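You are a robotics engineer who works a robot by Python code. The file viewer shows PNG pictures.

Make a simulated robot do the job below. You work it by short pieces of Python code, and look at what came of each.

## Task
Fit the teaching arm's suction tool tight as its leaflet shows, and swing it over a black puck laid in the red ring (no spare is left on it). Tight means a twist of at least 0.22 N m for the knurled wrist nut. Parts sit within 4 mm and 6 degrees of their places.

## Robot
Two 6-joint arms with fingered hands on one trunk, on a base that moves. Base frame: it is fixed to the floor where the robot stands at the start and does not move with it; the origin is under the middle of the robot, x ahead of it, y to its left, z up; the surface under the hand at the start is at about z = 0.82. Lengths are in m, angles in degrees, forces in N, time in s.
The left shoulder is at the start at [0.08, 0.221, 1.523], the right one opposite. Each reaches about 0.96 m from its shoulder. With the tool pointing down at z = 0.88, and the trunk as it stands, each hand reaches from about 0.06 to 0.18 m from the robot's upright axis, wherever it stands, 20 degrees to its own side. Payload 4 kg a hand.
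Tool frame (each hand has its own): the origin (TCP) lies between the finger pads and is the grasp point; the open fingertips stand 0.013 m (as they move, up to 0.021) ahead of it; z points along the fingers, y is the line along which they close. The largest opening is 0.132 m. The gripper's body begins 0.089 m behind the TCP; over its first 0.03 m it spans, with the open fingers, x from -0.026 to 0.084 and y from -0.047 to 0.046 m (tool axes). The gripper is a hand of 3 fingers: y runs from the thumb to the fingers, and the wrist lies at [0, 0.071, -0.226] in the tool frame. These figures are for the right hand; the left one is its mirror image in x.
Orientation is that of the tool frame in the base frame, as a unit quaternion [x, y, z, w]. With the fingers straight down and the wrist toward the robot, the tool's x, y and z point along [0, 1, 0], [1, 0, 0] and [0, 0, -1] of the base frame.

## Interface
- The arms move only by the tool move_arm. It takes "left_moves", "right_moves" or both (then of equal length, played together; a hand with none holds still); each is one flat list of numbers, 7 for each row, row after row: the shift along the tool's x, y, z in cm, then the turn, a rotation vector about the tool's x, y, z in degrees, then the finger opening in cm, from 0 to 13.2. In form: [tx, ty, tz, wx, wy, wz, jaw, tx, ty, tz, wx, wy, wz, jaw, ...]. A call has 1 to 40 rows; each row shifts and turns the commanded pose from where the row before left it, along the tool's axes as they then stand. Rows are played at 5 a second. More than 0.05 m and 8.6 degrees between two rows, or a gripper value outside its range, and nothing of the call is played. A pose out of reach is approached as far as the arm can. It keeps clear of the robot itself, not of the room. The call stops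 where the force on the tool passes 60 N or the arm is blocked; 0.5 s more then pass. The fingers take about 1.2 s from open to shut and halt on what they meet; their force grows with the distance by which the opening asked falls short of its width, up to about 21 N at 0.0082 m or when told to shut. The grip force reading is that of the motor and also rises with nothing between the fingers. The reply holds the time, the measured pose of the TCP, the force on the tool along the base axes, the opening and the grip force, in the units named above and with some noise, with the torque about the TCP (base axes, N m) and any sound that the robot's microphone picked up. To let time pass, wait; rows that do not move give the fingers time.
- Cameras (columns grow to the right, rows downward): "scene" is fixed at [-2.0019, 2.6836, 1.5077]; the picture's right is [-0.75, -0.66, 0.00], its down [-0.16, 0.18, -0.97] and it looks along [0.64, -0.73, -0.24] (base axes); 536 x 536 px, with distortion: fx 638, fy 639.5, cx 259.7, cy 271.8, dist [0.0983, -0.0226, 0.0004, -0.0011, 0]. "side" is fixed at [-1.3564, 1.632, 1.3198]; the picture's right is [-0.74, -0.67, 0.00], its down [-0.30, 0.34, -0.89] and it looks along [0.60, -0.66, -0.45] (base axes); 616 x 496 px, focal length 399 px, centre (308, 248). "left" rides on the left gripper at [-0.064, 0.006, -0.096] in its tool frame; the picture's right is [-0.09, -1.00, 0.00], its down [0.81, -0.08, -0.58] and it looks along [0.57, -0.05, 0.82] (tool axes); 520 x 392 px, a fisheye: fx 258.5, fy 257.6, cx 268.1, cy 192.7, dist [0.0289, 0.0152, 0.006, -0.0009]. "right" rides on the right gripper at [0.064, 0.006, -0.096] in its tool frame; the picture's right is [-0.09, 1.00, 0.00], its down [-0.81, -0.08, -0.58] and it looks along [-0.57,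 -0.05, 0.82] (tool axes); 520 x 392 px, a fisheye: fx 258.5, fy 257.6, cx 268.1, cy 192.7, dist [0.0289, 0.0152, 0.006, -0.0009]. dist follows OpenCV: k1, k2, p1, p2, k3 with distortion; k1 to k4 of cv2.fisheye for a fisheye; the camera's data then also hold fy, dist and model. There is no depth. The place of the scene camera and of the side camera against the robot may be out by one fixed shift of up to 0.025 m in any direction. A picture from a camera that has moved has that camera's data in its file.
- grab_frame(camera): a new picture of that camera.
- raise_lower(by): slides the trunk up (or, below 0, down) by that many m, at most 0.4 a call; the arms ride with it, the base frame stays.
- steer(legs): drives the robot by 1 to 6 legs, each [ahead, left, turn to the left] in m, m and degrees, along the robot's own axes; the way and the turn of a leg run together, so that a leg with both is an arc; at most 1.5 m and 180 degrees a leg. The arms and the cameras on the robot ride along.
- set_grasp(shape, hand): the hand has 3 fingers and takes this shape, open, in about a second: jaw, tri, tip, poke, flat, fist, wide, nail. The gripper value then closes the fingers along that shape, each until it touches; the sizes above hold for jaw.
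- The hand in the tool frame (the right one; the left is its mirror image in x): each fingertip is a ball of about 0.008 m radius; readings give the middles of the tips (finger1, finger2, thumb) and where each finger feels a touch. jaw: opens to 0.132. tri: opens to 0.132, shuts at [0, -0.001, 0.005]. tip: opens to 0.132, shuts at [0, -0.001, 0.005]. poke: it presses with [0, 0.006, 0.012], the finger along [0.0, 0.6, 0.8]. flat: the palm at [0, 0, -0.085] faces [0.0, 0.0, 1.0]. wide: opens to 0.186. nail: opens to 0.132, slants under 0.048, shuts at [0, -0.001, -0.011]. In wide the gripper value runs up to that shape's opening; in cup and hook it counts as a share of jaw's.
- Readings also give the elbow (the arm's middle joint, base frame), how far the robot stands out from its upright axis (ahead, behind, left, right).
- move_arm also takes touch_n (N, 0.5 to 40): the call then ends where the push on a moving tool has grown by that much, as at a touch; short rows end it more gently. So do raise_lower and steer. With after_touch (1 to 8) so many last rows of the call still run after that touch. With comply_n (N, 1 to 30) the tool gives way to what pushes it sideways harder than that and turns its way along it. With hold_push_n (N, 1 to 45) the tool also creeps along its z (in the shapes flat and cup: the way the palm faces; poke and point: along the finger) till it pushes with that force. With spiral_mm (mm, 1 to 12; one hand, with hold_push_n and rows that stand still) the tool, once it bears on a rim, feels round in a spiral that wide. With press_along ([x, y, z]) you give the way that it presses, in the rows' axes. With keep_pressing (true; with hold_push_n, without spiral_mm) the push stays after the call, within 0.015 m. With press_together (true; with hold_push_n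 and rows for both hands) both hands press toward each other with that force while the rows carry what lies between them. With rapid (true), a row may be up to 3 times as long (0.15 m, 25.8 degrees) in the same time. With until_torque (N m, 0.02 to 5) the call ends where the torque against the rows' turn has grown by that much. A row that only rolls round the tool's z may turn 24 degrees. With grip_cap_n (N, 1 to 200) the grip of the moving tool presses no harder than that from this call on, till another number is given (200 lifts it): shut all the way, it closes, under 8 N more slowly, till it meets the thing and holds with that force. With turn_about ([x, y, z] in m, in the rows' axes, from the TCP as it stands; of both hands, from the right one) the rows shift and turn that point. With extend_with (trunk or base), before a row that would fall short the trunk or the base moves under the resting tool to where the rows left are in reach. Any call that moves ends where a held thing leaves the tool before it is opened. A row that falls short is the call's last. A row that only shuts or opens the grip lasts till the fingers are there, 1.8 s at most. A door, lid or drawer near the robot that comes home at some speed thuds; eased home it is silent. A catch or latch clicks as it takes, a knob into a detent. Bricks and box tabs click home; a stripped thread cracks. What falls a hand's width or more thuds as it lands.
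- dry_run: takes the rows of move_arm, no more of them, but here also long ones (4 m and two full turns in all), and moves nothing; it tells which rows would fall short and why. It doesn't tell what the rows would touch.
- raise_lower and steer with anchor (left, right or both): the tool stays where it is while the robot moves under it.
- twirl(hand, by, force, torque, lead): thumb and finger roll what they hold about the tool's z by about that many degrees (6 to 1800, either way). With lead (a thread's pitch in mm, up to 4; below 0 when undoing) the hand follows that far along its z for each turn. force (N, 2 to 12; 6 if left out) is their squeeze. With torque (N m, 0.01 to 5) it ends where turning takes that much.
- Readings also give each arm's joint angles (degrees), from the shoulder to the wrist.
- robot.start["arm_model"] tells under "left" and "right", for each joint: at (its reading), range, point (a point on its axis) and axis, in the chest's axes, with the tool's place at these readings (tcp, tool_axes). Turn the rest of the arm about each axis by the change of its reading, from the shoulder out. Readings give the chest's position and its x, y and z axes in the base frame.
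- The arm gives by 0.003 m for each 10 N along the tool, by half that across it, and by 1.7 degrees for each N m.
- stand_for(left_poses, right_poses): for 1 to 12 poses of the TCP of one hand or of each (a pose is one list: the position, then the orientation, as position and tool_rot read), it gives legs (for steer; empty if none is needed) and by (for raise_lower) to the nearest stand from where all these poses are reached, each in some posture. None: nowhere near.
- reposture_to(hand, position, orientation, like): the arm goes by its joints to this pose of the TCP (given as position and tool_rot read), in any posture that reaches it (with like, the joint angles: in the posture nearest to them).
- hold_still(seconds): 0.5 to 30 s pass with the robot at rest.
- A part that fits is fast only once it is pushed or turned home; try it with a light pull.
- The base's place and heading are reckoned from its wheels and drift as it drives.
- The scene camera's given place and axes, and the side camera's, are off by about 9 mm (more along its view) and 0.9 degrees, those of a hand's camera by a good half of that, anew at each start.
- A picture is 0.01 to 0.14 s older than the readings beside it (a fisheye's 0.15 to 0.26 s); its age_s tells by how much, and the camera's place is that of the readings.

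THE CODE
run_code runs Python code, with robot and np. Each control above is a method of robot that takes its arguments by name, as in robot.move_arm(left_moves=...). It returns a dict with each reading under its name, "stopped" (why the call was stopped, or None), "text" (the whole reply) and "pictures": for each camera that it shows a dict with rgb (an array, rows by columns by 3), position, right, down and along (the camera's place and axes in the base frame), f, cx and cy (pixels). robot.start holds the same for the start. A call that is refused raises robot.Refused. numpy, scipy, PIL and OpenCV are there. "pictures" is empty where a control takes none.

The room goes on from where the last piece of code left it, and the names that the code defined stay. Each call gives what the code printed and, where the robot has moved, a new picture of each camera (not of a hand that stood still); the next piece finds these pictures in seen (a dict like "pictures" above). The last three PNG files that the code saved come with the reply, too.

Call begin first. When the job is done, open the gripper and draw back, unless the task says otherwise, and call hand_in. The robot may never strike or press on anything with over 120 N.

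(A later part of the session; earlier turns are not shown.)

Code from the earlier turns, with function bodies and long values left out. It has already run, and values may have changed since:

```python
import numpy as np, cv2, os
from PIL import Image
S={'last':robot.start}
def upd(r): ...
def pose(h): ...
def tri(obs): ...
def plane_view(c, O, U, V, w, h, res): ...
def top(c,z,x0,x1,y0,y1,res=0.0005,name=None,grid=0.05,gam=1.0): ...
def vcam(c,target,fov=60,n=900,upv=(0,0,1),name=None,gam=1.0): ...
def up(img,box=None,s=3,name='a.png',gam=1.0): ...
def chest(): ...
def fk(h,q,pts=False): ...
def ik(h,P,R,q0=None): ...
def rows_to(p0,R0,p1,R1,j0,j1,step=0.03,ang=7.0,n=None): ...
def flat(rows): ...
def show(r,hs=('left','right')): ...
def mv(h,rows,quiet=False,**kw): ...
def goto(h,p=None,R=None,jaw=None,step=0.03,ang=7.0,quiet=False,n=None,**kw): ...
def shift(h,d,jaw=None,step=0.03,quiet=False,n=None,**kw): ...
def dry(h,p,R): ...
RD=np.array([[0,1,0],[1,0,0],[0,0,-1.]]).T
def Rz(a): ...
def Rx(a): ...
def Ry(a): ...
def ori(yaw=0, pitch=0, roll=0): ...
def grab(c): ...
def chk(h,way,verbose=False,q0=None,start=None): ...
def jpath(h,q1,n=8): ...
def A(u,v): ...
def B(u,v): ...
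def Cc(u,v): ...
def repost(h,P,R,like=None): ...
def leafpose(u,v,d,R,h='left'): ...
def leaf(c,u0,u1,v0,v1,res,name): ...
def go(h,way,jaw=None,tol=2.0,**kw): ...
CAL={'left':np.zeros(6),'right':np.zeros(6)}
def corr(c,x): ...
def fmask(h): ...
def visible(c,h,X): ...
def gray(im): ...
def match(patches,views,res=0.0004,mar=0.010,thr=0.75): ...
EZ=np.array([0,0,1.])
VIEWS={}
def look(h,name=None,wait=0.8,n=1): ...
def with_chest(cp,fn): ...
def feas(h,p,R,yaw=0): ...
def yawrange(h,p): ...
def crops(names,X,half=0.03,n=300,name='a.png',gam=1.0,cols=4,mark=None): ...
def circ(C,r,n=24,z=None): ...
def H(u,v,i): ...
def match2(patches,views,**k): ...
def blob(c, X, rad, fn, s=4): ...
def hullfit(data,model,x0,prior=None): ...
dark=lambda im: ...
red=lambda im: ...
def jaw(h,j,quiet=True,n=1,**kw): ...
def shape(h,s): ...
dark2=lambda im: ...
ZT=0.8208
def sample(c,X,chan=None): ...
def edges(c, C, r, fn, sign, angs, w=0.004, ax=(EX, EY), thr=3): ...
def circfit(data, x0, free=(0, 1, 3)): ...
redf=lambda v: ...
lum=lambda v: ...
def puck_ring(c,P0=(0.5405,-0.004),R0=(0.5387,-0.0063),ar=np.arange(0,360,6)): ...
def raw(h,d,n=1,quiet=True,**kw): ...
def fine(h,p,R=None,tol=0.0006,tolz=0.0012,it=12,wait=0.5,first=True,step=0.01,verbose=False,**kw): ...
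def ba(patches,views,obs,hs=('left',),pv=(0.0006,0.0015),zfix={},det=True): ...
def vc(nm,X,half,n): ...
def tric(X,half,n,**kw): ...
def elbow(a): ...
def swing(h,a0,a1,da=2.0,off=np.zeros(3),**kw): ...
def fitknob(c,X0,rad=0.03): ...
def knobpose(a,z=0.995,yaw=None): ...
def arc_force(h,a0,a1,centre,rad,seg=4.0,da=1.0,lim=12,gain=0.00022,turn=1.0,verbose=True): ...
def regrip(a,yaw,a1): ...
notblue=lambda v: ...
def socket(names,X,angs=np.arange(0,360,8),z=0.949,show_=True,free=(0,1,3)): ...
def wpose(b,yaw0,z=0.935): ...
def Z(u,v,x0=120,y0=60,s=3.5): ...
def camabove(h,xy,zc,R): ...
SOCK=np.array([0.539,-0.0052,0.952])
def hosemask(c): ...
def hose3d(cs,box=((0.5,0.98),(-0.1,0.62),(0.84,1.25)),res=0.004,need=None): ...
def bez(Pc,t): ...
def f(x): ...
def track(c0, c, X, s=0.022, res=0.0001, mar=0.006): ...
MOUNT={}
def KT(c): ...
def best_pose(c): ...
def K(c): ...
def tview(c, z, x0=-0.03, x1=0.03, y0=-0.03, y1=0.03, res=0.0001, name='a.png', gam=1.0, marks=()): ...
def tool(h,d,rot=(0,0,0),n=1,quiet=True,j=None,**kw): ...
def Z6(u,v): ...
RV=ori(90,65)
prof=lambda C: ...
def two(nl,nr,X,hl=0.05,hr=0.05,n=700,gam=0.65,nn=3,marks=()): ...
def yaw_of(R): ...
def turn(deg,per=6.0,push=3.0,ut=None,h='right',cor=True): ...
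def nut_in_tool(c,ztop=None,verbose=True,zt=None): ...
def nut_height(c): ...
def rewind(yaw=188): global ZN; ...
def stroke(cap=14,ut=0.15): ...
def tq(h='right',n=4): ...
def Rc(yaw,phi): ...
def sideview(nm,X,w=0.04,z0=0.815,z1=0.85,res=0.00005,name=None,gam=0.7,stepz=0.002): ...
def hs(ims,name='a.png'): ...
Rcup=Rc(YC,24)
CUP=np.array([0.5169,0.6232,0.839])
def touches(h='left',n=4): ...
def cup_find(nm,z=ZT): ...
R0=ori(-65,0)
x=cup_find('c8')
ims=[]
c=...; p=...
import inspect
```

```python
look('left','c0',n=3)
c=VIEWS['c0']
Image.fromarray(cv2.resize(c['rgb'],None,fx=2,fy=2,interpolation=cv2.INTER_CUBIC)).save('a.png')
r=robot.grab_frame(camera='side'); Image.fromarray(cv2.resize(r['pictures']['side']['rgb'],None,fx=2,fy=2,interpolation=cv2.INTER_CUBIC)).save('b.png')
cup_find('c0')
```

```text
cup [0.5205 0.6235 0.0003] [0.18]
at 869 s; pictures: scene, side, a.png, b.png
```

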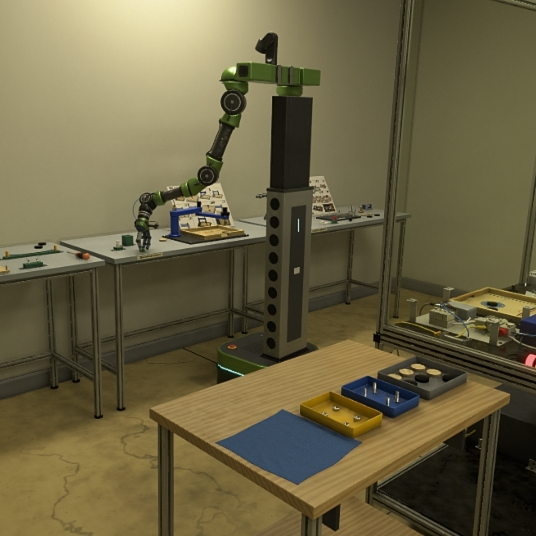

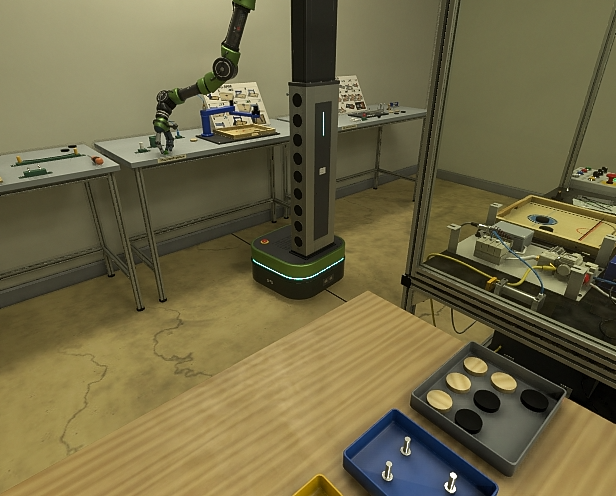

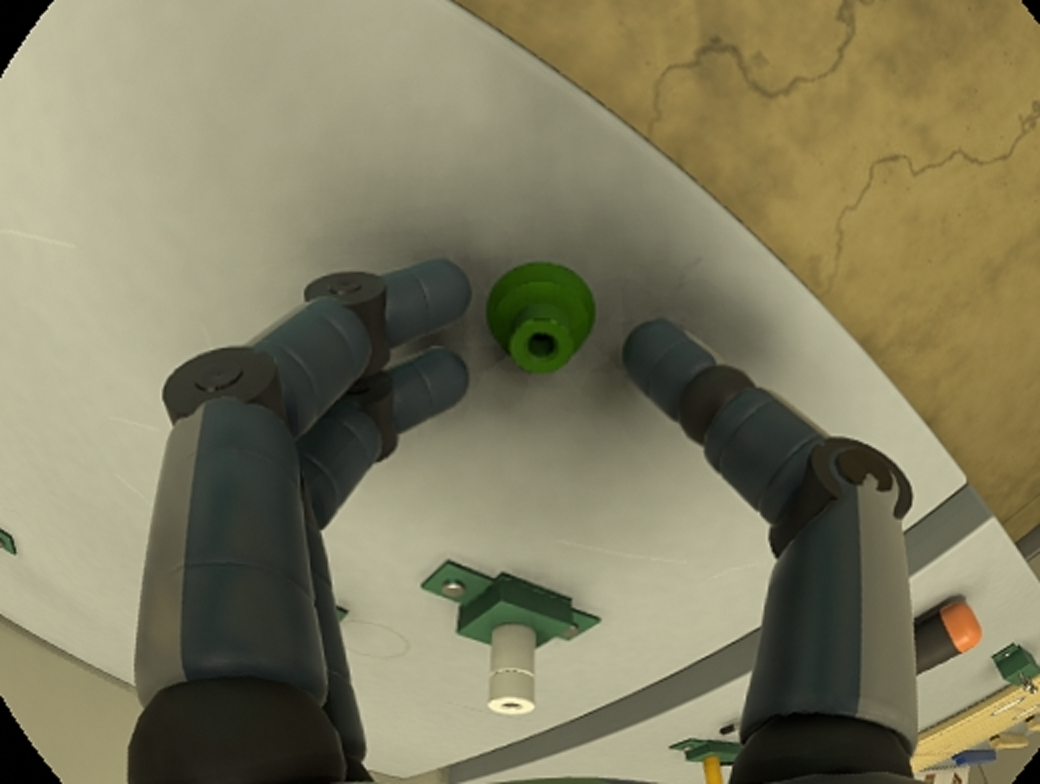

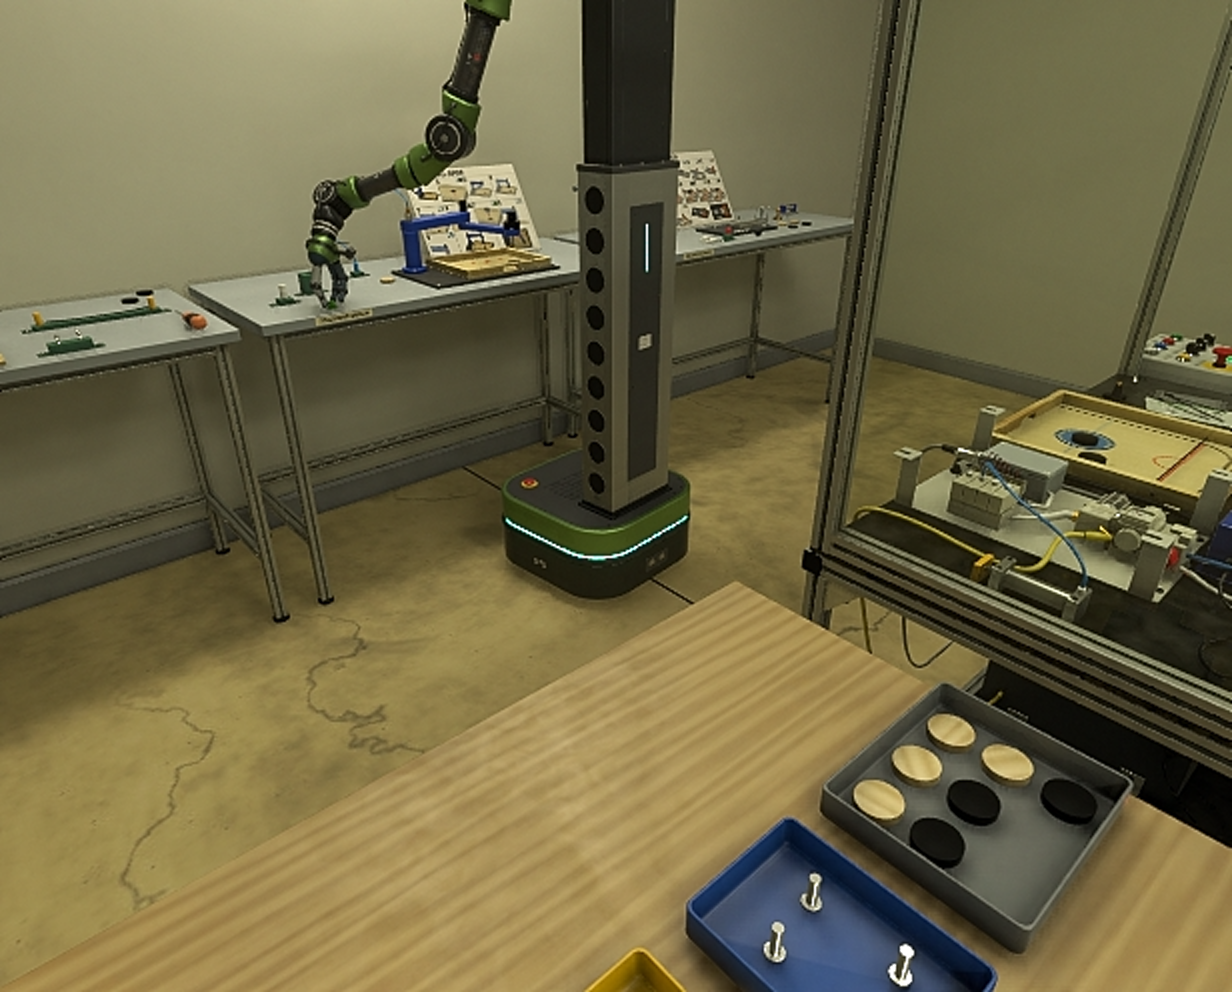

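```python
raw('left',[0,0,0.06],n=3,grip_cap_n=200)
def xview(nm,x,y0=-0.06,y1=0.06,z0=-0.09,z1=0.025,res=0.0002,gam=0.55):
    t=KT(nm); im=plane_view(t,[x,y0,z0],np.array([0,1.,0]),np.array([0,0,1.]),y1-y0,z1-z0,res); im=(255*(im/255.)**gam).astype(np.uint8)
    for y in np.arange(np.ceil(y0/.01)*.01,y1,.01):
        for z in np.arange(np.ceil(z0/.01)*.01,z1,.01):
            q=(int(round((y-y0)/res)),int(round((z-z0)/res))); cv2.drawMarker(im,q,(255,0,255),cv2.MARKER_CROSS,11 if abs(y)<1e-6 else 5,1)
            if abs(y)<1e-6: cv2.putText(im,'%d'%round(z*1000),(q[0]+6,q[1]+4),0,0.35,(255,0,255),1)
    return im
ims=[]
for s in ['jaw','tip','tri','nail']:
    shape('left',s); r=jaw('left',1.0,n=2); look('left','f_'+s,n=2); print(s,S['last']['left_opening'],S['last']['left_fingertips'])
    ims.append(VIEWS['f_'+s]['rgb'])
Image.fromarray(np.vstack([np.hstack(ims[:2]),np.hstack(ims[2:])])).save('a.png')
hs([xview('f_jaw',-0.012),xview('f_nail',-0.012)],'b.png')
hs([xview('f_jaw',0.0),xview('f_nail',0.0)],'c.png')
```

```text
jaw 0.0092 [[-0.0118, 0.0125, 0.0047], [0.0117, 0.0119, 0.0052], [0.0002, -0.0144, 0.004]]
tip 0.0087 [[-0.0121, 0.0129, 0.0045], [0.0121, 0.0133, 0.0055], [0.0006, -0.0136, 0.0039]]
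tri 0.0098 [[-0.0121, 0.0132, 0.0052], [0.012, 0.0131, 0.0048], [0.0004, -0.0139, 0.0037]]
nail 0.0103 [[-0.0122, 0.0127, -0.0111], [0.0119, 0.0133, -0.0112], [0.0003, -0.014, -0.0119]]
at 888 s; pictures: scene, left, side, a.png, b.png, c.png
```

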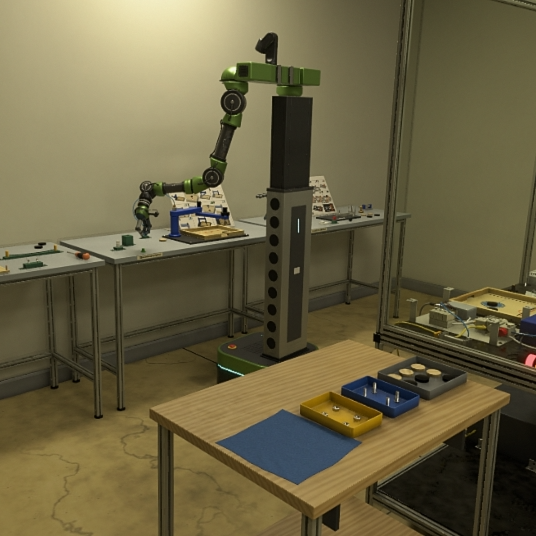

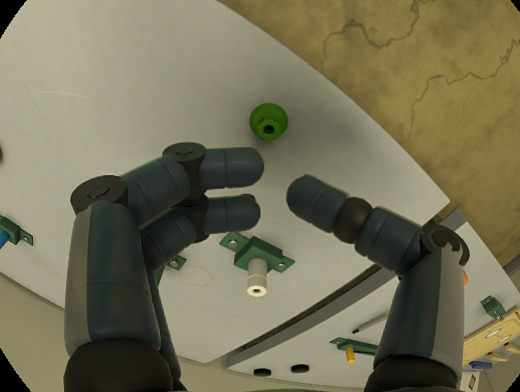

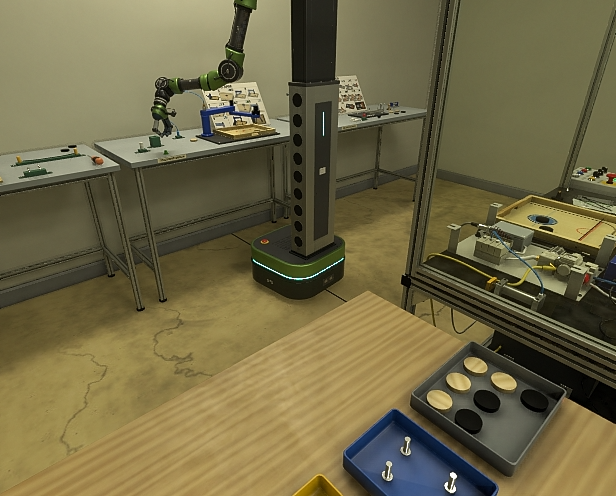

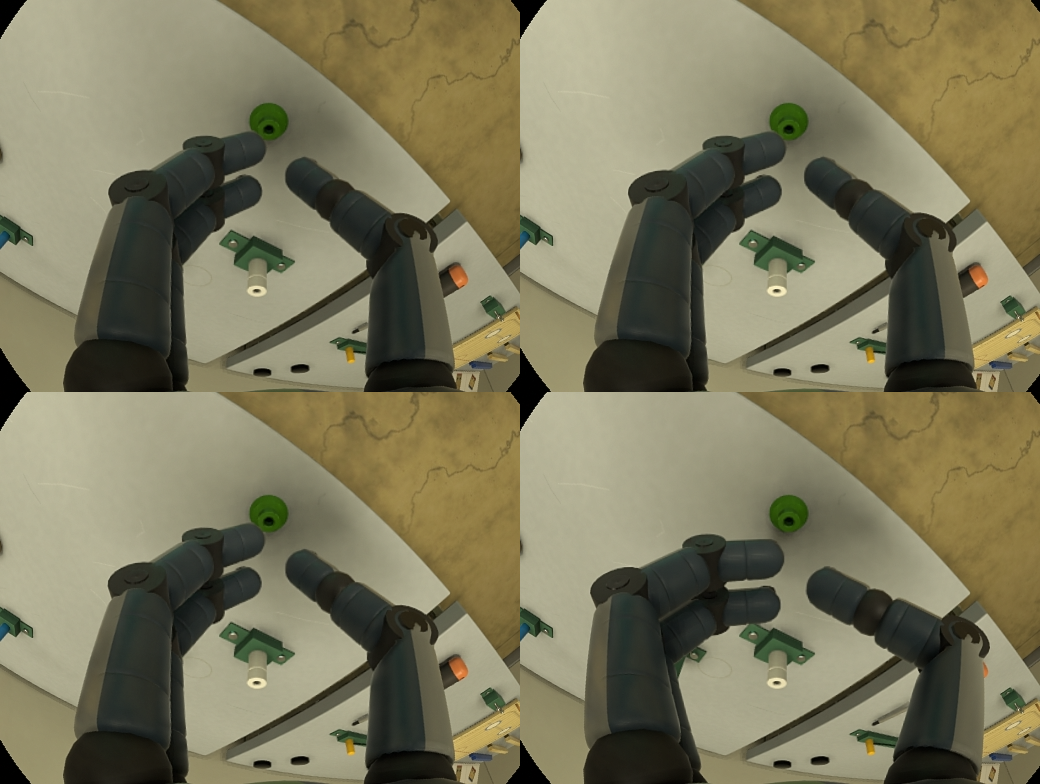

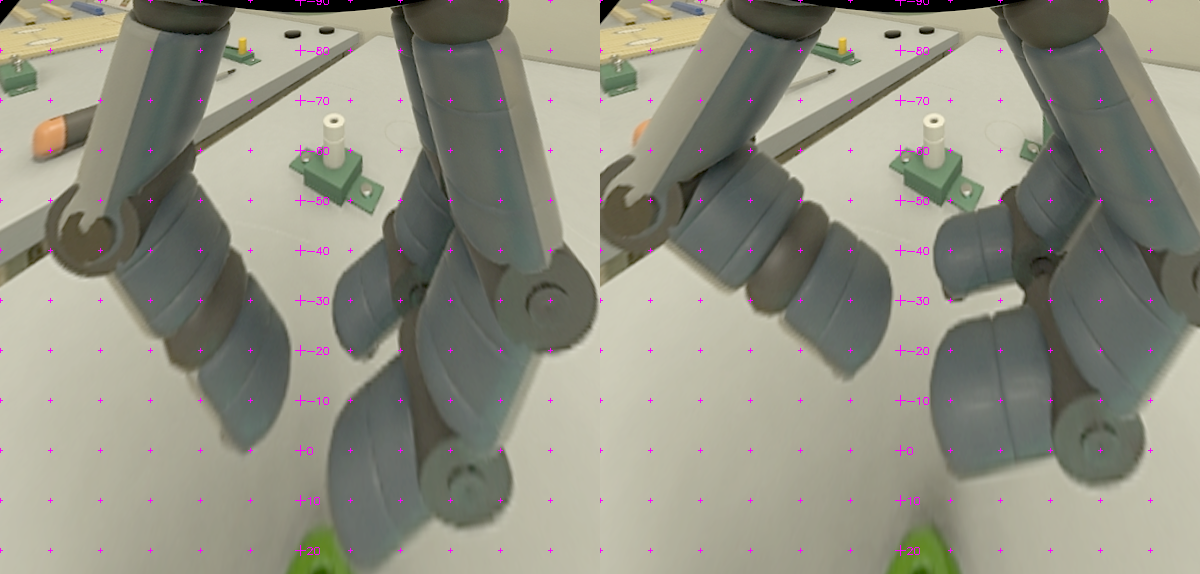

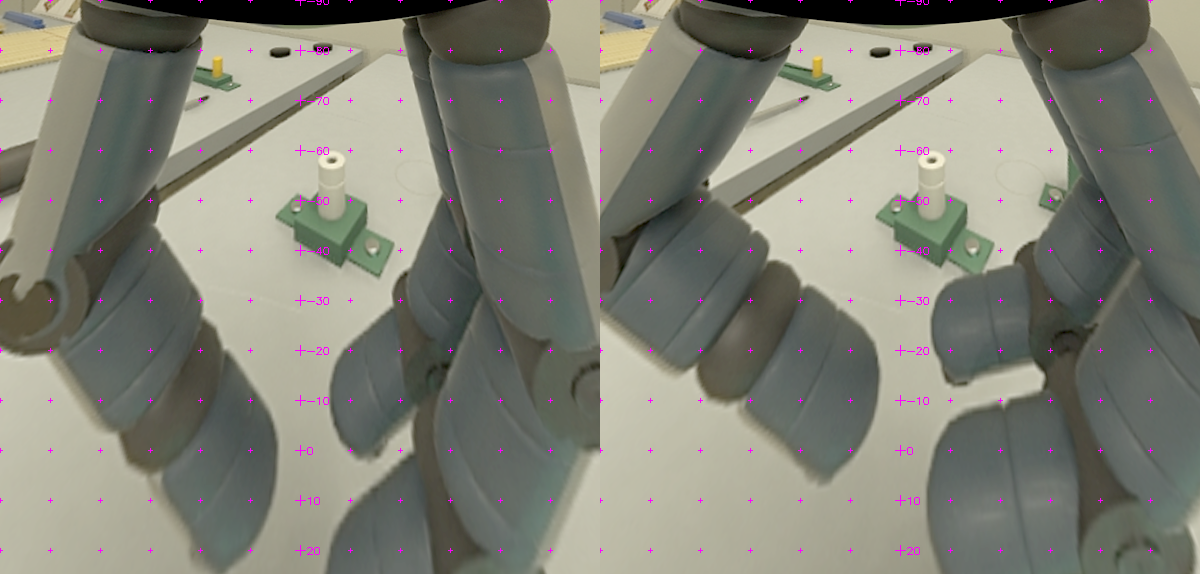

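```python
shape('left','jaw'); jaw('left',3.6,n=3)
go('right',(np.array([0.47,-0.135,0.945]),RV))
look('right','s0',n=5)
sideview('s0',np.r_[SOCK[:2],0.9],w=0.09,z0=0.84,z1=1.0,res=0.00015,name='a.png',stepz=0.005)
Image.fromarray(cv2.resize(VIEWS['s0']['rgb'],None,fx=2,fy=2,interpolation=cv2.INTER_CUBIC)).save('b.png')
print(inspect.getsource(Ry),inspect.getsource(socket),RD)
```

```text
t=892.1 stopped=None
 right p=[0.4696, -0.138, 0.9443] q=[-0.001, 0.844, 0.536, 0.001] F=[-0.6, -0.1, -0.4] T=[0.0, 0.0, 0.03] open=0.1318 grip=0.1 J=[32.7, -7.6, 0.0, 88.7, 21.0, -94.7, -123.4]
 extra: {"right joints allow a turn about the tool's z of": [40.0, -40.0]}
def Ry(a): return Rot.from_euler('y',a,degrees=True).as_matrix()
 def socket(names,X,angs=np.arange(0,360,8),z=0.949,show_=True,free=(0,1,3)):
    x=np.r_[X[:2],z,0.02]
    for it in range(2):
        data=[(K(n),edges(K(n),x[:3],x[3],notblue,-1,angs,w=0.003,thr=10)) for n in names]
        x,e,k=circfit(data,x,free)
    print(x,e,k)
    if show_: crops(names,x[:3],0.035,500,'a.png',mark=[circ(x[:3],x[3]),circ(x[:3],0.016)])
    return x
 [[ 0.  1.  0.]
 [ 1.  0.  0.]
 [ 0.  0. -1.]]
at 893 s; pictures: scene, right, left, side, a.png, b.png
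```

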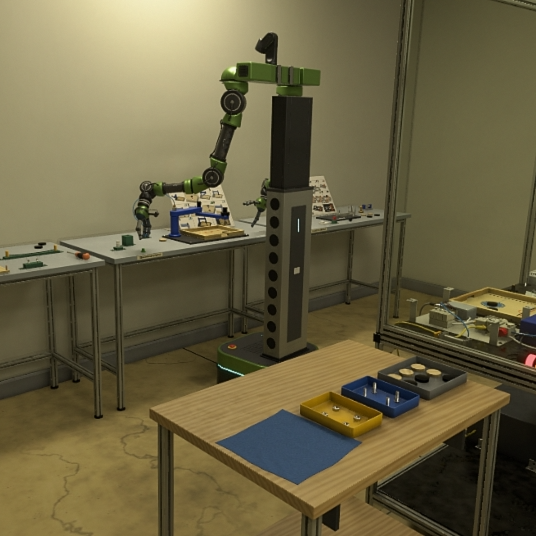

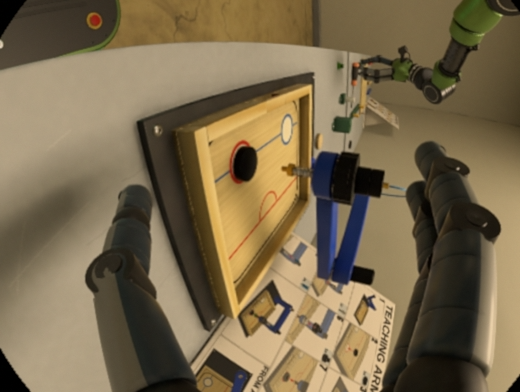

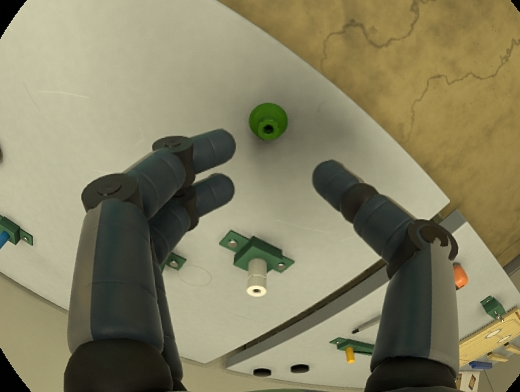

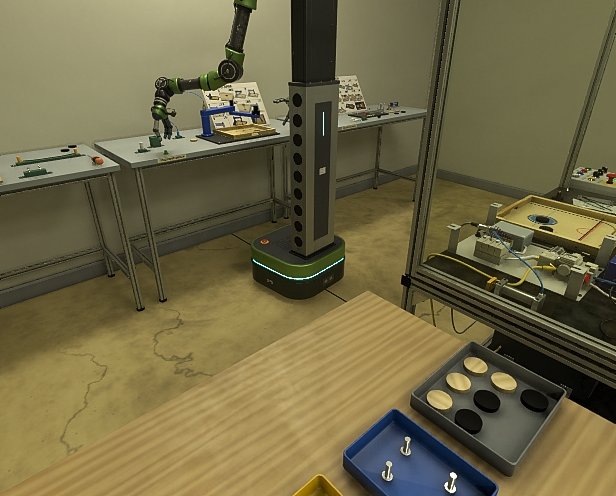

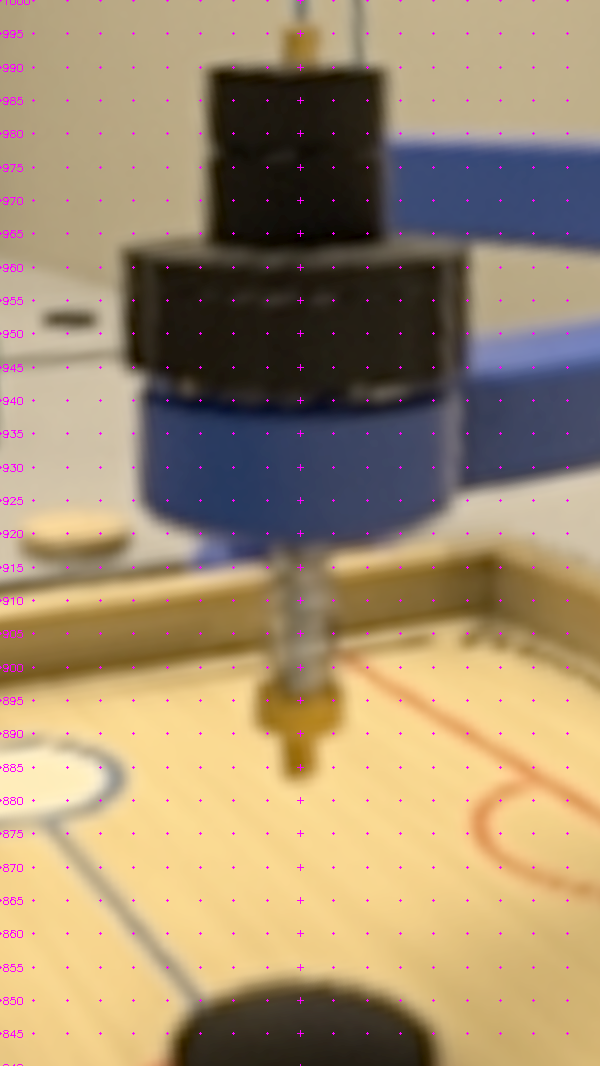

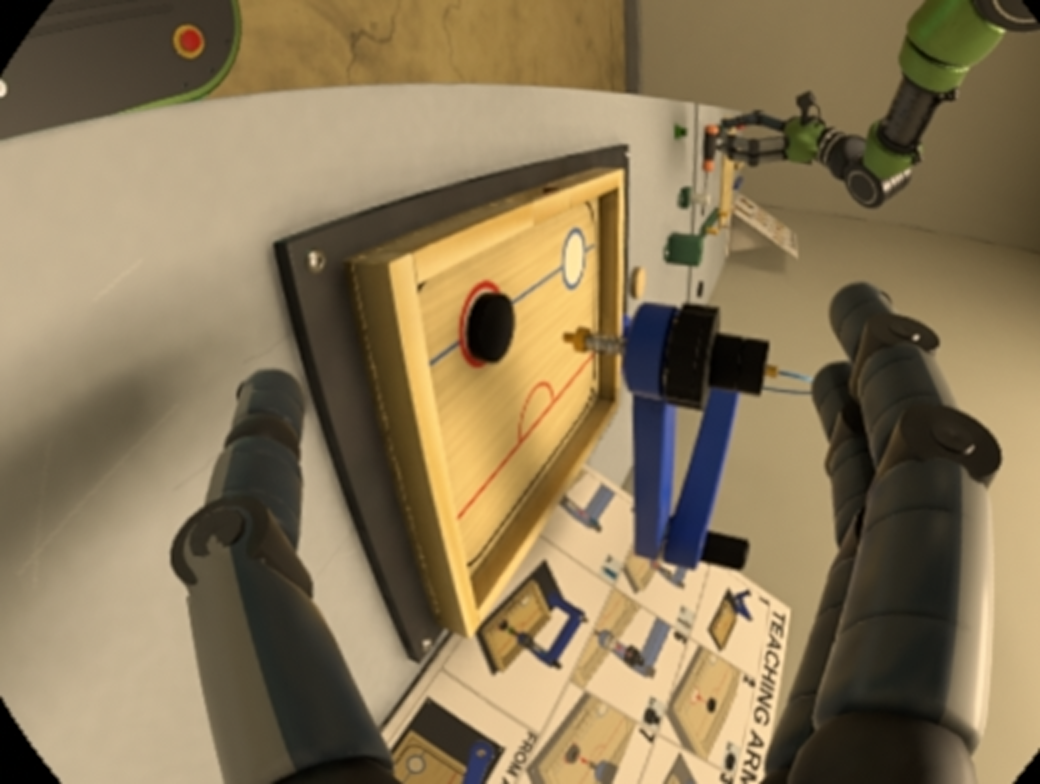

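```python
def fingermodel(shp,yN,yF,yT):
    C=[]
    if shp=='jaw':
        for nm,x,y in(('N',-12,yN),('F',12,yF)):
            d=y-13; P=[(x,y,5),(x,28.8+d*.9,-9.3),(x,40.7+d*.5,-42.7),(x,31,-89)]
            C+=[(nm+'d',P[0],P[1],8),(nm+'m',P[1],P[2],9),(nm+'p',P[2],P[3],10.5)]
        d=yT-14; P=[(0,-yT,4),(0,-26-d*.9,-11),(0,-44-d*.5,-41),(0,-30,-89)]
    else:
        for nm,x,y in(('N',-12,yN),('F',12,yF)):
            d=y-13; P=[(x,y,-11),(x,34+d,-17),(x,54+d*.5,-47),(x,31,-89)]
            C+=[(nm+'d',P[0],P[1],8),(nm+'m',P[1],P[2],9),(nm+'p',P[2],P[3],10.5)]
        d=yT-14; P=[(0,-yT,-12),(0,-30-d,-23),(0,-55-d*.5,-47),(0,-30,-89)]
    C+=[('Td',P[0],P[1],8),('Tm',P[1],P[2],9.5),('Tp',P[2],P[3],11)]
    pts=[];rad=[];nms=[]
    for nm,a,b,r in C:
        for t in np.linspace(0,1,12): pts.append(np.array(a)*(1-t)+np.array(b)*t); rad.append(r); nms.append(nm)
    for x in np.linspace(-26,26,7):
        for y in np.linspace(-46,46,15):
            for z in(-86,-100,-120): pts.append((x,y,z)); rad.append(0); nms.append('palm')
    for y in(-15,27):
        for z in(-89,-119): pts.append((-84,y,z)); rad.append(0); nms.append('cam')
    return np.array(pts,float),np.array(rad,float),np.array(nms)
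OBS=[('barb',2.5,884,891),('collar',6.5,891,896),('stem',4.7,896,925),('house',24,925,945),('knurl',26,945,963),('tube',13,963,991)]
def cyl_d(P,r,z0,z1):
    dr=np.hypot(P[:,0],P[:,1])-r; dz=np.maximum(z0-P[:,2],P[:,2]-z1)
    return np.where((dr>0)|(dz>0),np.hypot(np.maximum(dr,0),np.maximum(dz,0)),np.maximum(dr,dz))
def Rg(yaw,phi,psi): return Rz(yaw)@Ry(-psi)@RD@Ry(phi)
def clear2(shp,phi,psi,hN=15,yF=10):
    R=Rg(-90,phi,psi)
    from scipy.optimize import brentq
    z=(5,4) if shp=='jaw' else (-11,-12)
    f=lambda y:np.linalg.norm((R@np.array([-12,2*y,z[0]-z[1]]))[:2])-31
    y=brentq(f,5,25); P,rad,nms=fingermodel(shp,y,yF,y)
    N=np.array([-12,y,z[0]]);T=np.array([0,-y,z[1]]); W=(P-(N+T)/2)@R.T; dT=(R@(T-N))[2]; W[:,2]+=hN+dT/2
    out={}
    for zb in(864,869,873):
        Q=W+[0,0,zb]
        for nm,r,z0,z1 in OBS:
            d=cyl_d(Q,r,z0,z1)-rad; i=d.argmin(); k=nm+'/'+nms[i]; out[k]=min(out.get(k,99),d[i])
    low=(W[:,2]-rad)[nms=='cam'].min()
    return dT,y,low,sorted([(round(v,1),k) for k,v in out.items()])[:4]
for shp in('jaw','nail'):
  for phi in(30,35,40,45,50):
    for psi in(0,5,10,15):
        dT,y,low,o=clear2(shp,phi,psi); print(shp,phi,psi,'dT %.1f y %.1f cam %.0f'%(dT,y,low),[(float(a),b) for a,b in o])
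print(Rg(-90,30,10))
```

```text
jaw 30 0 dT 6.9 y 14.7 cam 60 [(-1.7, 'house/Fm'), (1.0, 'collar/Td'), (2.9, 'stem/Td'), (3.1, 'knurl/Fp')]
jaw 30 5 dT 4.3 y 14.4 cam 58 [(-4.8, 'house/Fm'), (-1.9, 'knurl/Fp'), (1.0, 'collar/Td'), (3.4, 'stem/Td')]
jaw 30 10 dT 1.8 y 14.3 cam 55 [(-7.9, 'house/Fm'), (-7.0, 'knurl/Fp'), (1.1, 'collar/Td'), (3.4, 'collar/Fd')]
jaw 30 15 dT -0.8 y 14.3 cam 51 [(-11.9, 'knurl/Fp'), (-10.8, 'house/Fm'), (-9.7, 'house/Fp'), (1.4, 'tube/Fp')]
jaw 35 0 dT 7.7 y 14.8 cam 51 [(-2.0, 'house/Fm'), (1.0, 'collar/Td'), (2.8, 'stem/Td'), (4.7, 'knurl/Fp')]
jaw 35 5 dT 5.1 y 14.5 cam 48 [(-5.0, 'house/Fm'), (0.3, 'knurl/Fp'), (1.0, 'collar/Td'), (3.1, 'collar/Fd')]
jaw 35 10 dT 2.6 y 14.3 cam 45 [(-8.1, 'house/Fm'), (-4.2, 'knurl/Fp'), (1.0, 'collar/Td'), (2.6, 'collar/Fd')]
jaw 35 15 dT 0.0 y 14.3 cam 42 [(-10.8, 'house/Fm'), (-8.7, 'knurl/Fp'), (1.5, 'collar/Td'), (2.0, 'collar/Fd')]
jaw 40 0 dT 8.5 y 14.9 cam 41 [(-2.2, 'house/Fm'), (1.0, 'collar/Td'), (2.8, 'stem/Td'), (4.7, 'stem/Fd')]
jaw 40 5 dT 5.9 y 14.6 cam 38 [(-5.1, 'house/Fm'), (1.0, 'collar/Td'), (2.2, 'collar/Fd'), (2.5, 'knurl/Fp')]
jaw 40 10 dT 3.4 y 14.4 cam 35 [(-7.9, 'house/Fm'), (-1.8, 'knurl/Fp'), (1.0, 'collar/Td'), (1.6, 'collar/Fd')]
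jaw 40 15 dT 0.8 y 14.3 cam 32 [(-10.8, 'house/Fm'), (-6.1, 'knurl/Fp'), (0.9, 'collar/Fd'), (1.3, 'collar/Td')]
jaw 45 0 dT 9.2 y 15.0 cam 31 [(-2.2, 'house/Fm'), (1.0, 'collar/Td'), (2.8, 'stem/Td'), (3.8, 'stem/Fd')]
jaw 45 5 dT 6.6 y 14.7 cam 28 [(-5.0, 'house/Fm'), (1.0, 'collar/Td'), (1.3, 'collar/Fd'), (2.9, 'stem/Td')]
jaw 45 10 dT 4.0 y 14.4 cam 25 [(-7.6, 'house/Fm'), (0.6, 'collar/Fd'), (0.8, 'knurl/Fp'), (1.0, 'collar/Td')]
jaw 45 15 dT 1.5 y 14.3 cam 22 [(-10.5, 'house/Fm'), (-3.2, 'knurl/Fp'), (-0.2, 'collar/Fd'), (1.1, 'collar/Td')]
jaw 50 0 dT 9.8 y 15.1 cam 20 [(-1.8, 'house/Fm'), (1.0, 'collar/Td'), (1.2, 'collar/Fd'), (2.8, 'stem/Td')]
jaw 50 5 dT 7.2 y 14.7 cam 18 [(-4.6, 'house/Fm'), (0.4, 'collar/Fd'), (1.0, 'collar/Td'), (2.1, 'stem/Fd')]
jaw 50 10 dT 4.7 y 14.5 cam 15 [(-7.3, 'house/Fm'), (-0.4, 'collar/Fd'), (1.0, 'collar/Td'), (1.4, 'stem/Fd')]
jaw 50 15 dT 2.1 y 14.3 cam 12 [(-9.6, 'house/Fm'), (-1.2, 'collar/Fd'), (0.1, 'knurl/Fp'), (0.4, 'stem/Fd')]
nail 30 0 dT 6.9 y 14.7 cam 47 [(-4.4, 'knurl/palm'), (-3.5, 'tube/palm'), (1.0, 'collar/Td'), (2.9, 'stem/Td')]
nail 30 5 dT 4.3 y 14.4 cam 44 [(-5.9, 'knurl/palm'), (-3.5, 'tube/palm'), (-2.8, 'knurl/Fp'), (1.0, 'collar/Td')]
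nail 30 10 dT 1.8 y 14.3 cam 41 [(-7.6, 'knurl/Fp'), (-3.4, 'tube/palm'), (-2.3, 'house/Fp'), (1.1, 'collar/Td')]
nail 30 15 dT -0.8 y 14.3 cam 38 [(-11.6, 'knurl/Fp'), (-6.5, 'house/Fp'), (-3.3, 'tube/palm'), (1.5, 'collar/Nd')]
nail 35 0 dT 7.7 y 14.8 cam 38 [(-2.4, 'knurl/palm'), (1.0, 'collar/Td'), (2.8, 'stem/Td'), (3.5, 'tube/palm')]
nail 35 5 dT 5.1 y 14.5 cam 35 [(-2.9, 'knurl/palm'), (1.0, 'collar/Td'), (3.1, 'collar/Fd'), (3.2, 'stem/Td')]
nail 35 10 dT 2.6 y 14.3 cam 32 [(-4.5, 'knurl/palm'), (-2.5, 'knurl/Fp'), (0.4, 'house/Fp'), (1.0, 'collar/Td')]
nail 35 15 dT 0.0 y 14.3 cam 29 [(-6.6, 'knurl/Fp'), (-3.7, 'house/Fp'), (1.5, 'collar/Td'), (2.1, 'collar/Fd')]
nail 40 0 dT 8.5 y 14.9 cam 28 [(-2.1, 'knurl/palm'), (1.0, 'collar/Td'), (2.8, 'stem/Td'), (4.7, 'stem/Fd')]
nail 40 5 dT 5.9 y 14.6 cam 26 [(-2.6, 'knurl/palm'), (1.0, 'collar/Td'), (2.2, 'collar/Fd'), (3.0, 'stem/Td')]
nail 40 10 dT 3.4 y 14.4 cam 23 [(-2.6, 'knurl/palm'), (1.0, 'collar/Td'), (1.7, 'collar/Fd'), (1.8, 'knurl/Fp')]
nail 40 15 dT 0.8 y 14.3 cam 20 [(-2.6, 'knurl/palm'), (-2.2, 'knurl/Fp'), (-0.9, 'house/Fm'), (-0.2, 'house/Fp')]
nail 45 0 dT 9.2 y 15.0 cam 19 [(1.0, 'collar/Td'), (2.8, 'stem/Td'), (3.8, 'stem/Fd'), (4.1, 'knurl/palm')]
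nail 45 5 dT 6.6 y 14.7 cam 17 [(1.0, 'collar/Td'), (1.3, 'collar/Fd'), (2.9, 'stem/Td'), (3.1, 'stem/Fd')]
nail 45 10 dT 4.0 y 14.4 cam 14 [(0.7, 'collar/Fd'), (1.0, 'collar/Td'), (1.8, 'house/Fm'), (2.5, 'stem/Fd')]
nail 45 15 dT 1.5 y 14.3 cam 12 [(-1.3, 'house/Fm'), (0.1, 'collar/Fd'), (1.1, 'collar/Td'), (1.6, 'knurl/Fp')]
nail 50 0 dT 9.8 y 15.1 cam 10 [(1.0, 'collar/Td'), (1.2, 'collar/Fd'), (2.8, 'stem/Td'), (2.9, 'stem/Fd')]
nail 50 5 dT 7.2 y 14.7 cam 7 [(0.4, 'collar/Fd'), (1.0, 'collar/Td'), (2.1, 'stem/Fd'), (4.2, 'house/Fm')]
nail 50 10 dT 4.7 y 14.5 cam 5 [(-0.4, 'collar/Fd'), (1.0, 'collar/Td'), (1.3, 'house/Fm'), (1.4, 'stem/Fd')]
nail 50 15 dT 2.1 y 14.3 cam 3 [(-1.6, 'house/Fm'), (-1.0, 'collar/Fd'), (0.8, 'stem/Fd'), (1.0, 'collar/Td')]
[[ 0.866   0.      0.5   ]
 [ 0.0868 -0.9848 -0.1504]
 [ 0.4924  0.1736 -0.8529]]
at 893 s; pictures: none, as the robot has not moved
```

```python
for phi in(28,30):
    for psi in(0,2): 
        dT,y,low,o=clear2('jaw',phi,psi,hN=14.3,yF=11); print(phi,psi,'dT %.1f y %.1f cam %.0f'%(dT,y,low),[(float(a),b) for a,b in o])
CUP=np.array([0.5205,0.6235,ZT])
PHI,PSI=29,1.5
RG=Rg(-65,PHI,PSI)
Nb=np.array([-0.012,0.0142,0.005]); Tb=np.array([0,-0.0152,0.004]); MID=(Nb+Tb)/2
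print(RG@Nb-RG@MID,RG@Tb-RG@MID)
hN=0.0143
pG=CUP+[0,0,hN-(RG@(Nb-MID))[2]]-RG@MID
print(pG,chk('left',[(pG+[0,0,0.04],RG),(pG,RG)]))
go('left',(pG+[0,0,0.035],RG),jaw=3.4)
look('left','c1',n=3); cup_find('c1')
go('left',(pG+[0,0,0.006],RG),step=0.008)
look('left','c2',n=3); cup_find('c2')
crops(['c1','c2'],CUP+[0,0,.009],0.035,550,gam=0.7,mark=[circ(CUP+[0,0,0.0005],0.014),circ(CUP+[0,0,0.018],0.0075)]);
```

```text
28 0 dT 6.5 y 14.6 cam 63 [(-0.6, 'house/Fm'), (1.0, 'collar/Td'), (1.2, 'tube/palm'), (2.7, 'knurl/Fp')]
28 2 dT 5.5 y 14.5 cam 62 [(-1.8, 'house/Fm'), (0.5, 'knurl/Fp'), (1.0, 'collar/Td'), (1.6, 'tube/palm')]
30 0 dT 6.9 y 14.7 cam 60 [(-0.8, 'house/Fm'), (1.0, 'collar/Td'), (3.0, 'stem/Td'), (3.5, 'knurl/Fp')]
30 2 dT 5.8 y 14.6 cam 59 [(-2.0, 'house/Fm'), (1.0, 'collar/Td'), (1.5, 'knurl/Fp'), (3.2, 'stem/Td')]
[ 0.0017 -0.0155 -0.003 ] [-0.0017  0.0155  0.003 ]
[0.5234 0.6245 0.8449] [([40.0, -4.2, 0.0, 81.9, -42.2, -49.0, -73.9], 0), ([40.0, -1.7, 0.0, 72.0, -47.1, -43.8, -66.7], 0)]
t=894.4 stopped=None
 left p=[0.5243, 0.6224, 0.8799] q=[0.945, 0.214, 0.245, -0.041] F=[-0.8, -0.5, 0.4] T=[0.0, -0.01, 0.01] open=0.0337 grip=0.2 J=[40.1, -4.2, 0.0, 81.1, -42.3, -48.6, -73.5]
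 extra: {"left joints allow a turn about the tool's z of": [40.0, -290.0]}
cup [ 0.5201  0.6236 -0.0004] [0.22]
t=896.5 stopped=None
 left p=[0.522, 0.6248, 0.8534] q=[0.944, 0.212, 0.251, -0.039] F=[-0.8, 0.1, -0.8] T=[-0.02, -0.03, 0.0] open=0.0337 grip=0.0 J=[41.0, -2.8, 0.0, 74.6, -45.2, -43.7, -69.2]
 extra: {"left joints allow a turn about the tool's z of": [50.0, -300.0]}
cup [ 0.5198  0.6238 -0.0003] [0.23]
at 897 s; pictures: scene, left, side, a.png
```

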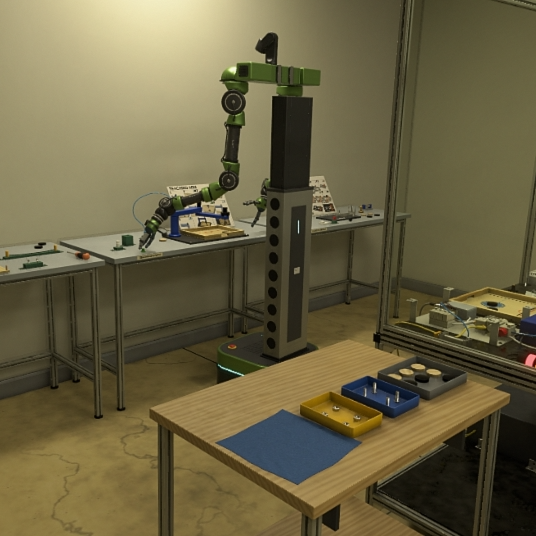

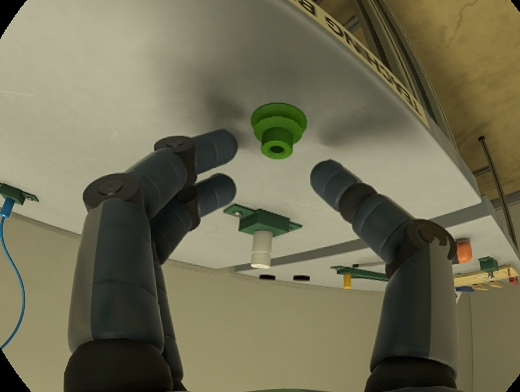

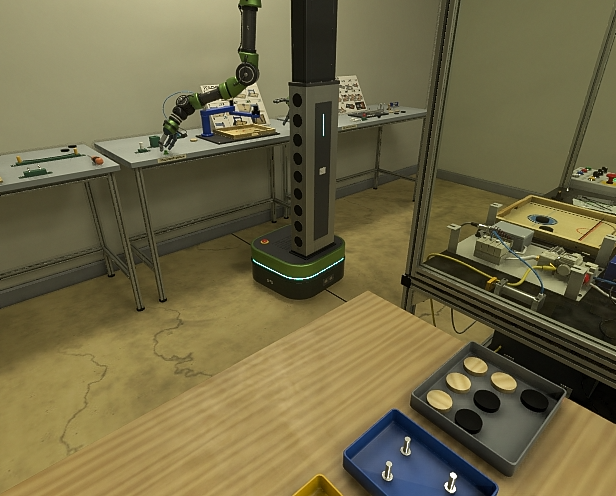

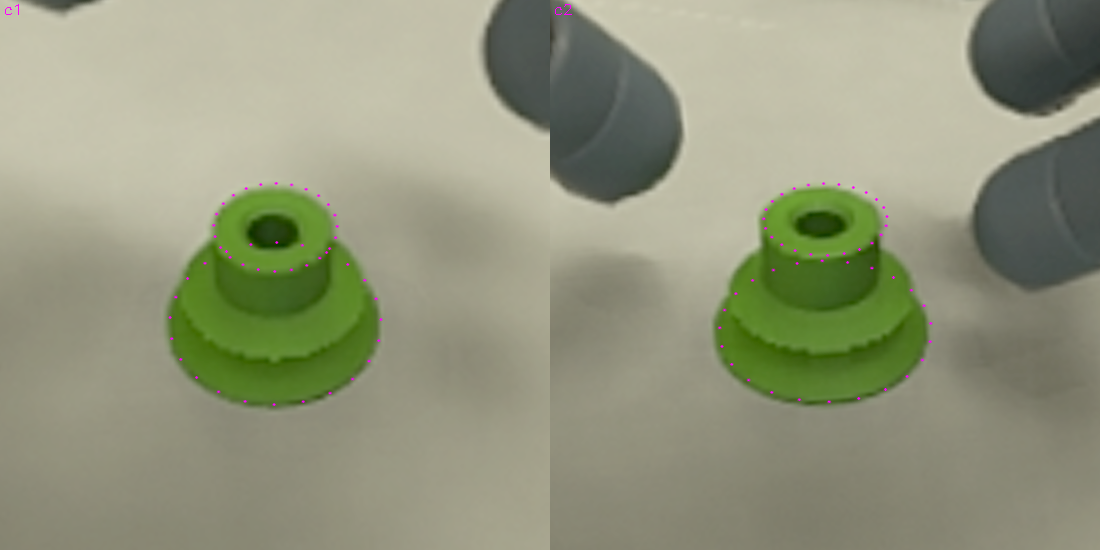

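```python
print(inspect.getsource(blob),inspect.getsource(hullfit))
green=lambda im:(im[...,1]-im[...,2])/(im[...,1]+15)*100-42
def cup_rel(nm):
    # cup's foot relative to the TCP, world axes
    c=K(nm); q=blob(c,np.r_[CUP[:2],ZT+0.009],0.03,green)
    x,e=hullfit([(c,q)],lambda x:np.vstack([circ([x[0],x[1],ZT+x[2]+0.0005],0.014,72),circ([x[0],x[1],ZT+x[2]+0.007],0.0117,72),circ([x[0],x[1],ZT+x[2]+0.018],0.0073,72)]),[*CUP[:2],0],prior=[1,1,0.0005])
    p,R=best_pose(VIEWS[nm]); X=np.r_[x[:2],ZT+x[2]]
    N=p+R@Nb-X; T=p+R@Tb-X; print('cup',X,e,'N',(N*1000).round(1),'T',(T*1000).round(1),'mid',((N+T)*500).round(1))
    return X,N,T
X,N,T=cup_rel('c2')
d=np.r_[-(N+T)[:2]/2,hN-N[2]]; print(d)
raw('left',d,n=3); jaw('left',2.4,n=2)
look('left','c3',n=4); X,N,T=cup_rel('c3')
crops(['c3'],X+[0,0,.009],0.035,700,gam=0.7,mark=[circ(X+[0,0,0.0005],0.014),circ(X+[0,0,0.018],0.0075)]);
print(S['last']['left_fingertips'],S['last'].get('left_touch'))
```

```text
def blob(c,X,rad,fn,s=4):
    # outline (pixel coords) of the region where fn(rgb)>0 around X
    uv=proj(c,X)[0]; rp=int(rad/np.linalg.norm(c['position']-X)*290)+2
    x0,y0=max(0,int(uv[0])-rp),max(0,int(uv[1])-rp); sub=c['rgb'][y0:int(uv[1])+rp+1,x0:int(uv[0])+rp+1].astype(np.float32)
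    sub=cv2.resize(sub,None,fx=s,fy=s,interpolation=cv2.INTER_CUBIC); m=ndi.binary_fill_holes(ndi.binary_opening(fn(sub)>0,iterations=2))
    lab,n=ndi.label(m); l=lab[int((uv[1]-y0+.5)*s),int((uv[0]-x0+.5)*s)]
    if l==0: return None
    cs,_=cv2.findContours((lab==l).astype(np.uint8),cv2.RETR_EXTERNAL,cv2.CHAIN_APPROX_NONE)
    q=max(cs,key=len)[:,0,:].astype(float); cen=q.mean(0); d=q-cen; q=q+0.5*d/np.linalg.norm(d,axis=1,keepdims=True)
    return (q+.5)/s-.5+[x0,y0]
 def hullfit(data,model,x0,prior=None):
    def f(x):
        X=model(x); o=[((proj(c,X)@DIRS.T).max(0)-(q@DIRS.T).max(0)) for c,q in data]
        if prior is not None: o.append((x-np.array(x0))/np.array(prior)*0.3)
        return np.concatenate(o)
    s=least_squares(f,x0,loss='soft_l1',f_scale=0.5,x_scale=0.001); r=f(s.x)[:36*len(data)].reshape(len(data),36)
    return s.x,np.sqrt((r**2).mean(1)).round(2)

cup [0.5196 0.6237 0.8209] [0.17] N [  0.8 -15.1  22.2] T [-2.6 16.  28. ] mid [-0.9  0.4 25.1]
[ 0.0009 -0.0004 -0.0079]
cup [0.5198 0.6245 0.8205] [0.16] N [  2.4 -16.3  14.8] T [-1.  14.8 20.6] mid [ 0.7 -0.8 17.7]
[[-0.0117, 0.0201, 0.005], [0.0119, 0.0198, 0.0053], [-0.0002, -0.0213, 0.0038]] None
at 900 s; pictures: scene, left, side, a.png
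```

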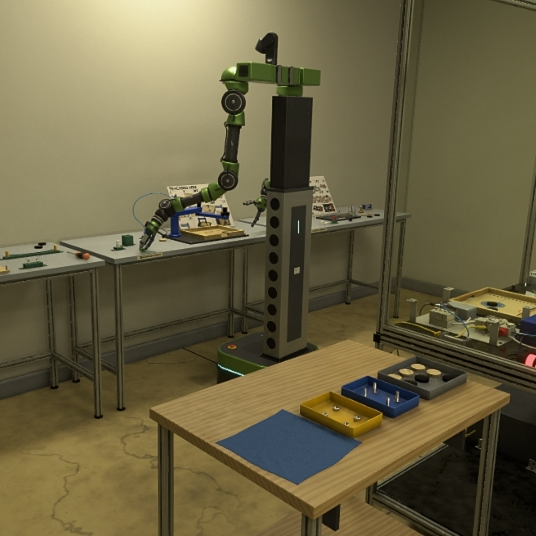

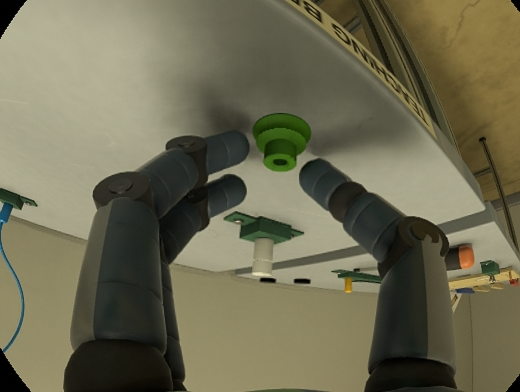

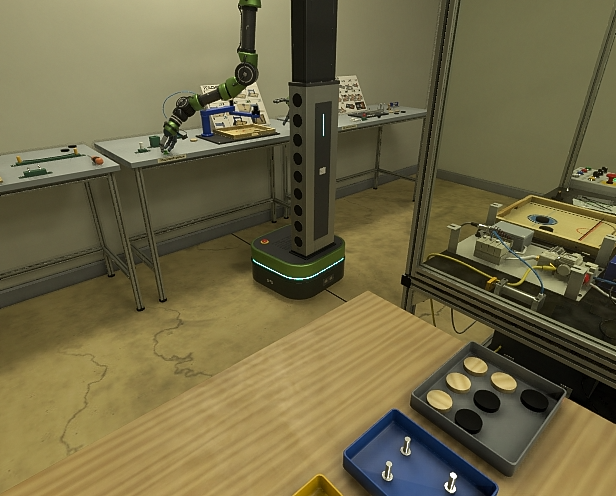

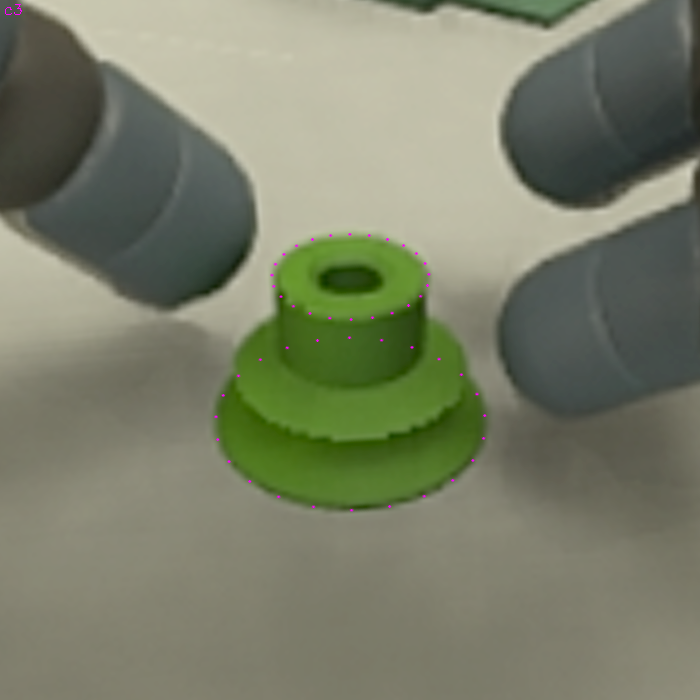

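```python
def tips_mean(h='left',n=4):
    T=[];Q=[]
    for i in range(n):
        r=upd(robot.hold_still(seconds=0.5)); T.append(r[h+'_fingertips']); t=r.get(h+'_touch') or [None]*3; Q.append([x if x is not None else [np.nan]*3 for x in t])
    Q=np.array(Q,float)
    with np.errstate(all='ignore'):
        import warnings; warnings.simplefilter('ignore'); Qm=np.nanmean(Q,0)
    return np.mean(T,0),Qm
def ballmarks(nm,tips,r=0.008):
    p,R=best_pose(VIEWS[nm]); c=K(nm); out=[]
    for t in tips:
        C=p+R@t; a=C-c['position']; a/=np.linalg.norm(a); u=np.cross(a,EZ); u/=np.linalg.norm(u); v=np.cross(a,u)
        th=np.radians(np.arange(0,360,12))[:,None]; out.append(C+r*(np.cos(th)*u+np.sin(th)*v))
    return out
tp,tc=tips_mean(); print(tp*1000)
crops(['c3'],X+[0,0,.014],0.035,900,gam=0.6,mark=ballmarks('c3',tp));
print(CAL['left'],MOUNT['left'])
```

```text
[[-11.7  20.1   5. ]
 [ 11.9  19.8   5.3]
 [ -0.2 -21.3   3.8]]
[-0.0023  0.004   0.0001  0.0029 -0.0015  0.0035] (array([-0.0637,  0.0065, -0.0955]), array([[-0.0928, -0.9957,  0.0004],
       [ 0.8145, -0.0762, -0.5751],
       [ 0.5727, -0.053 ,  0.8181]]))
at 902 s; pictures: scene, side, a.png
```

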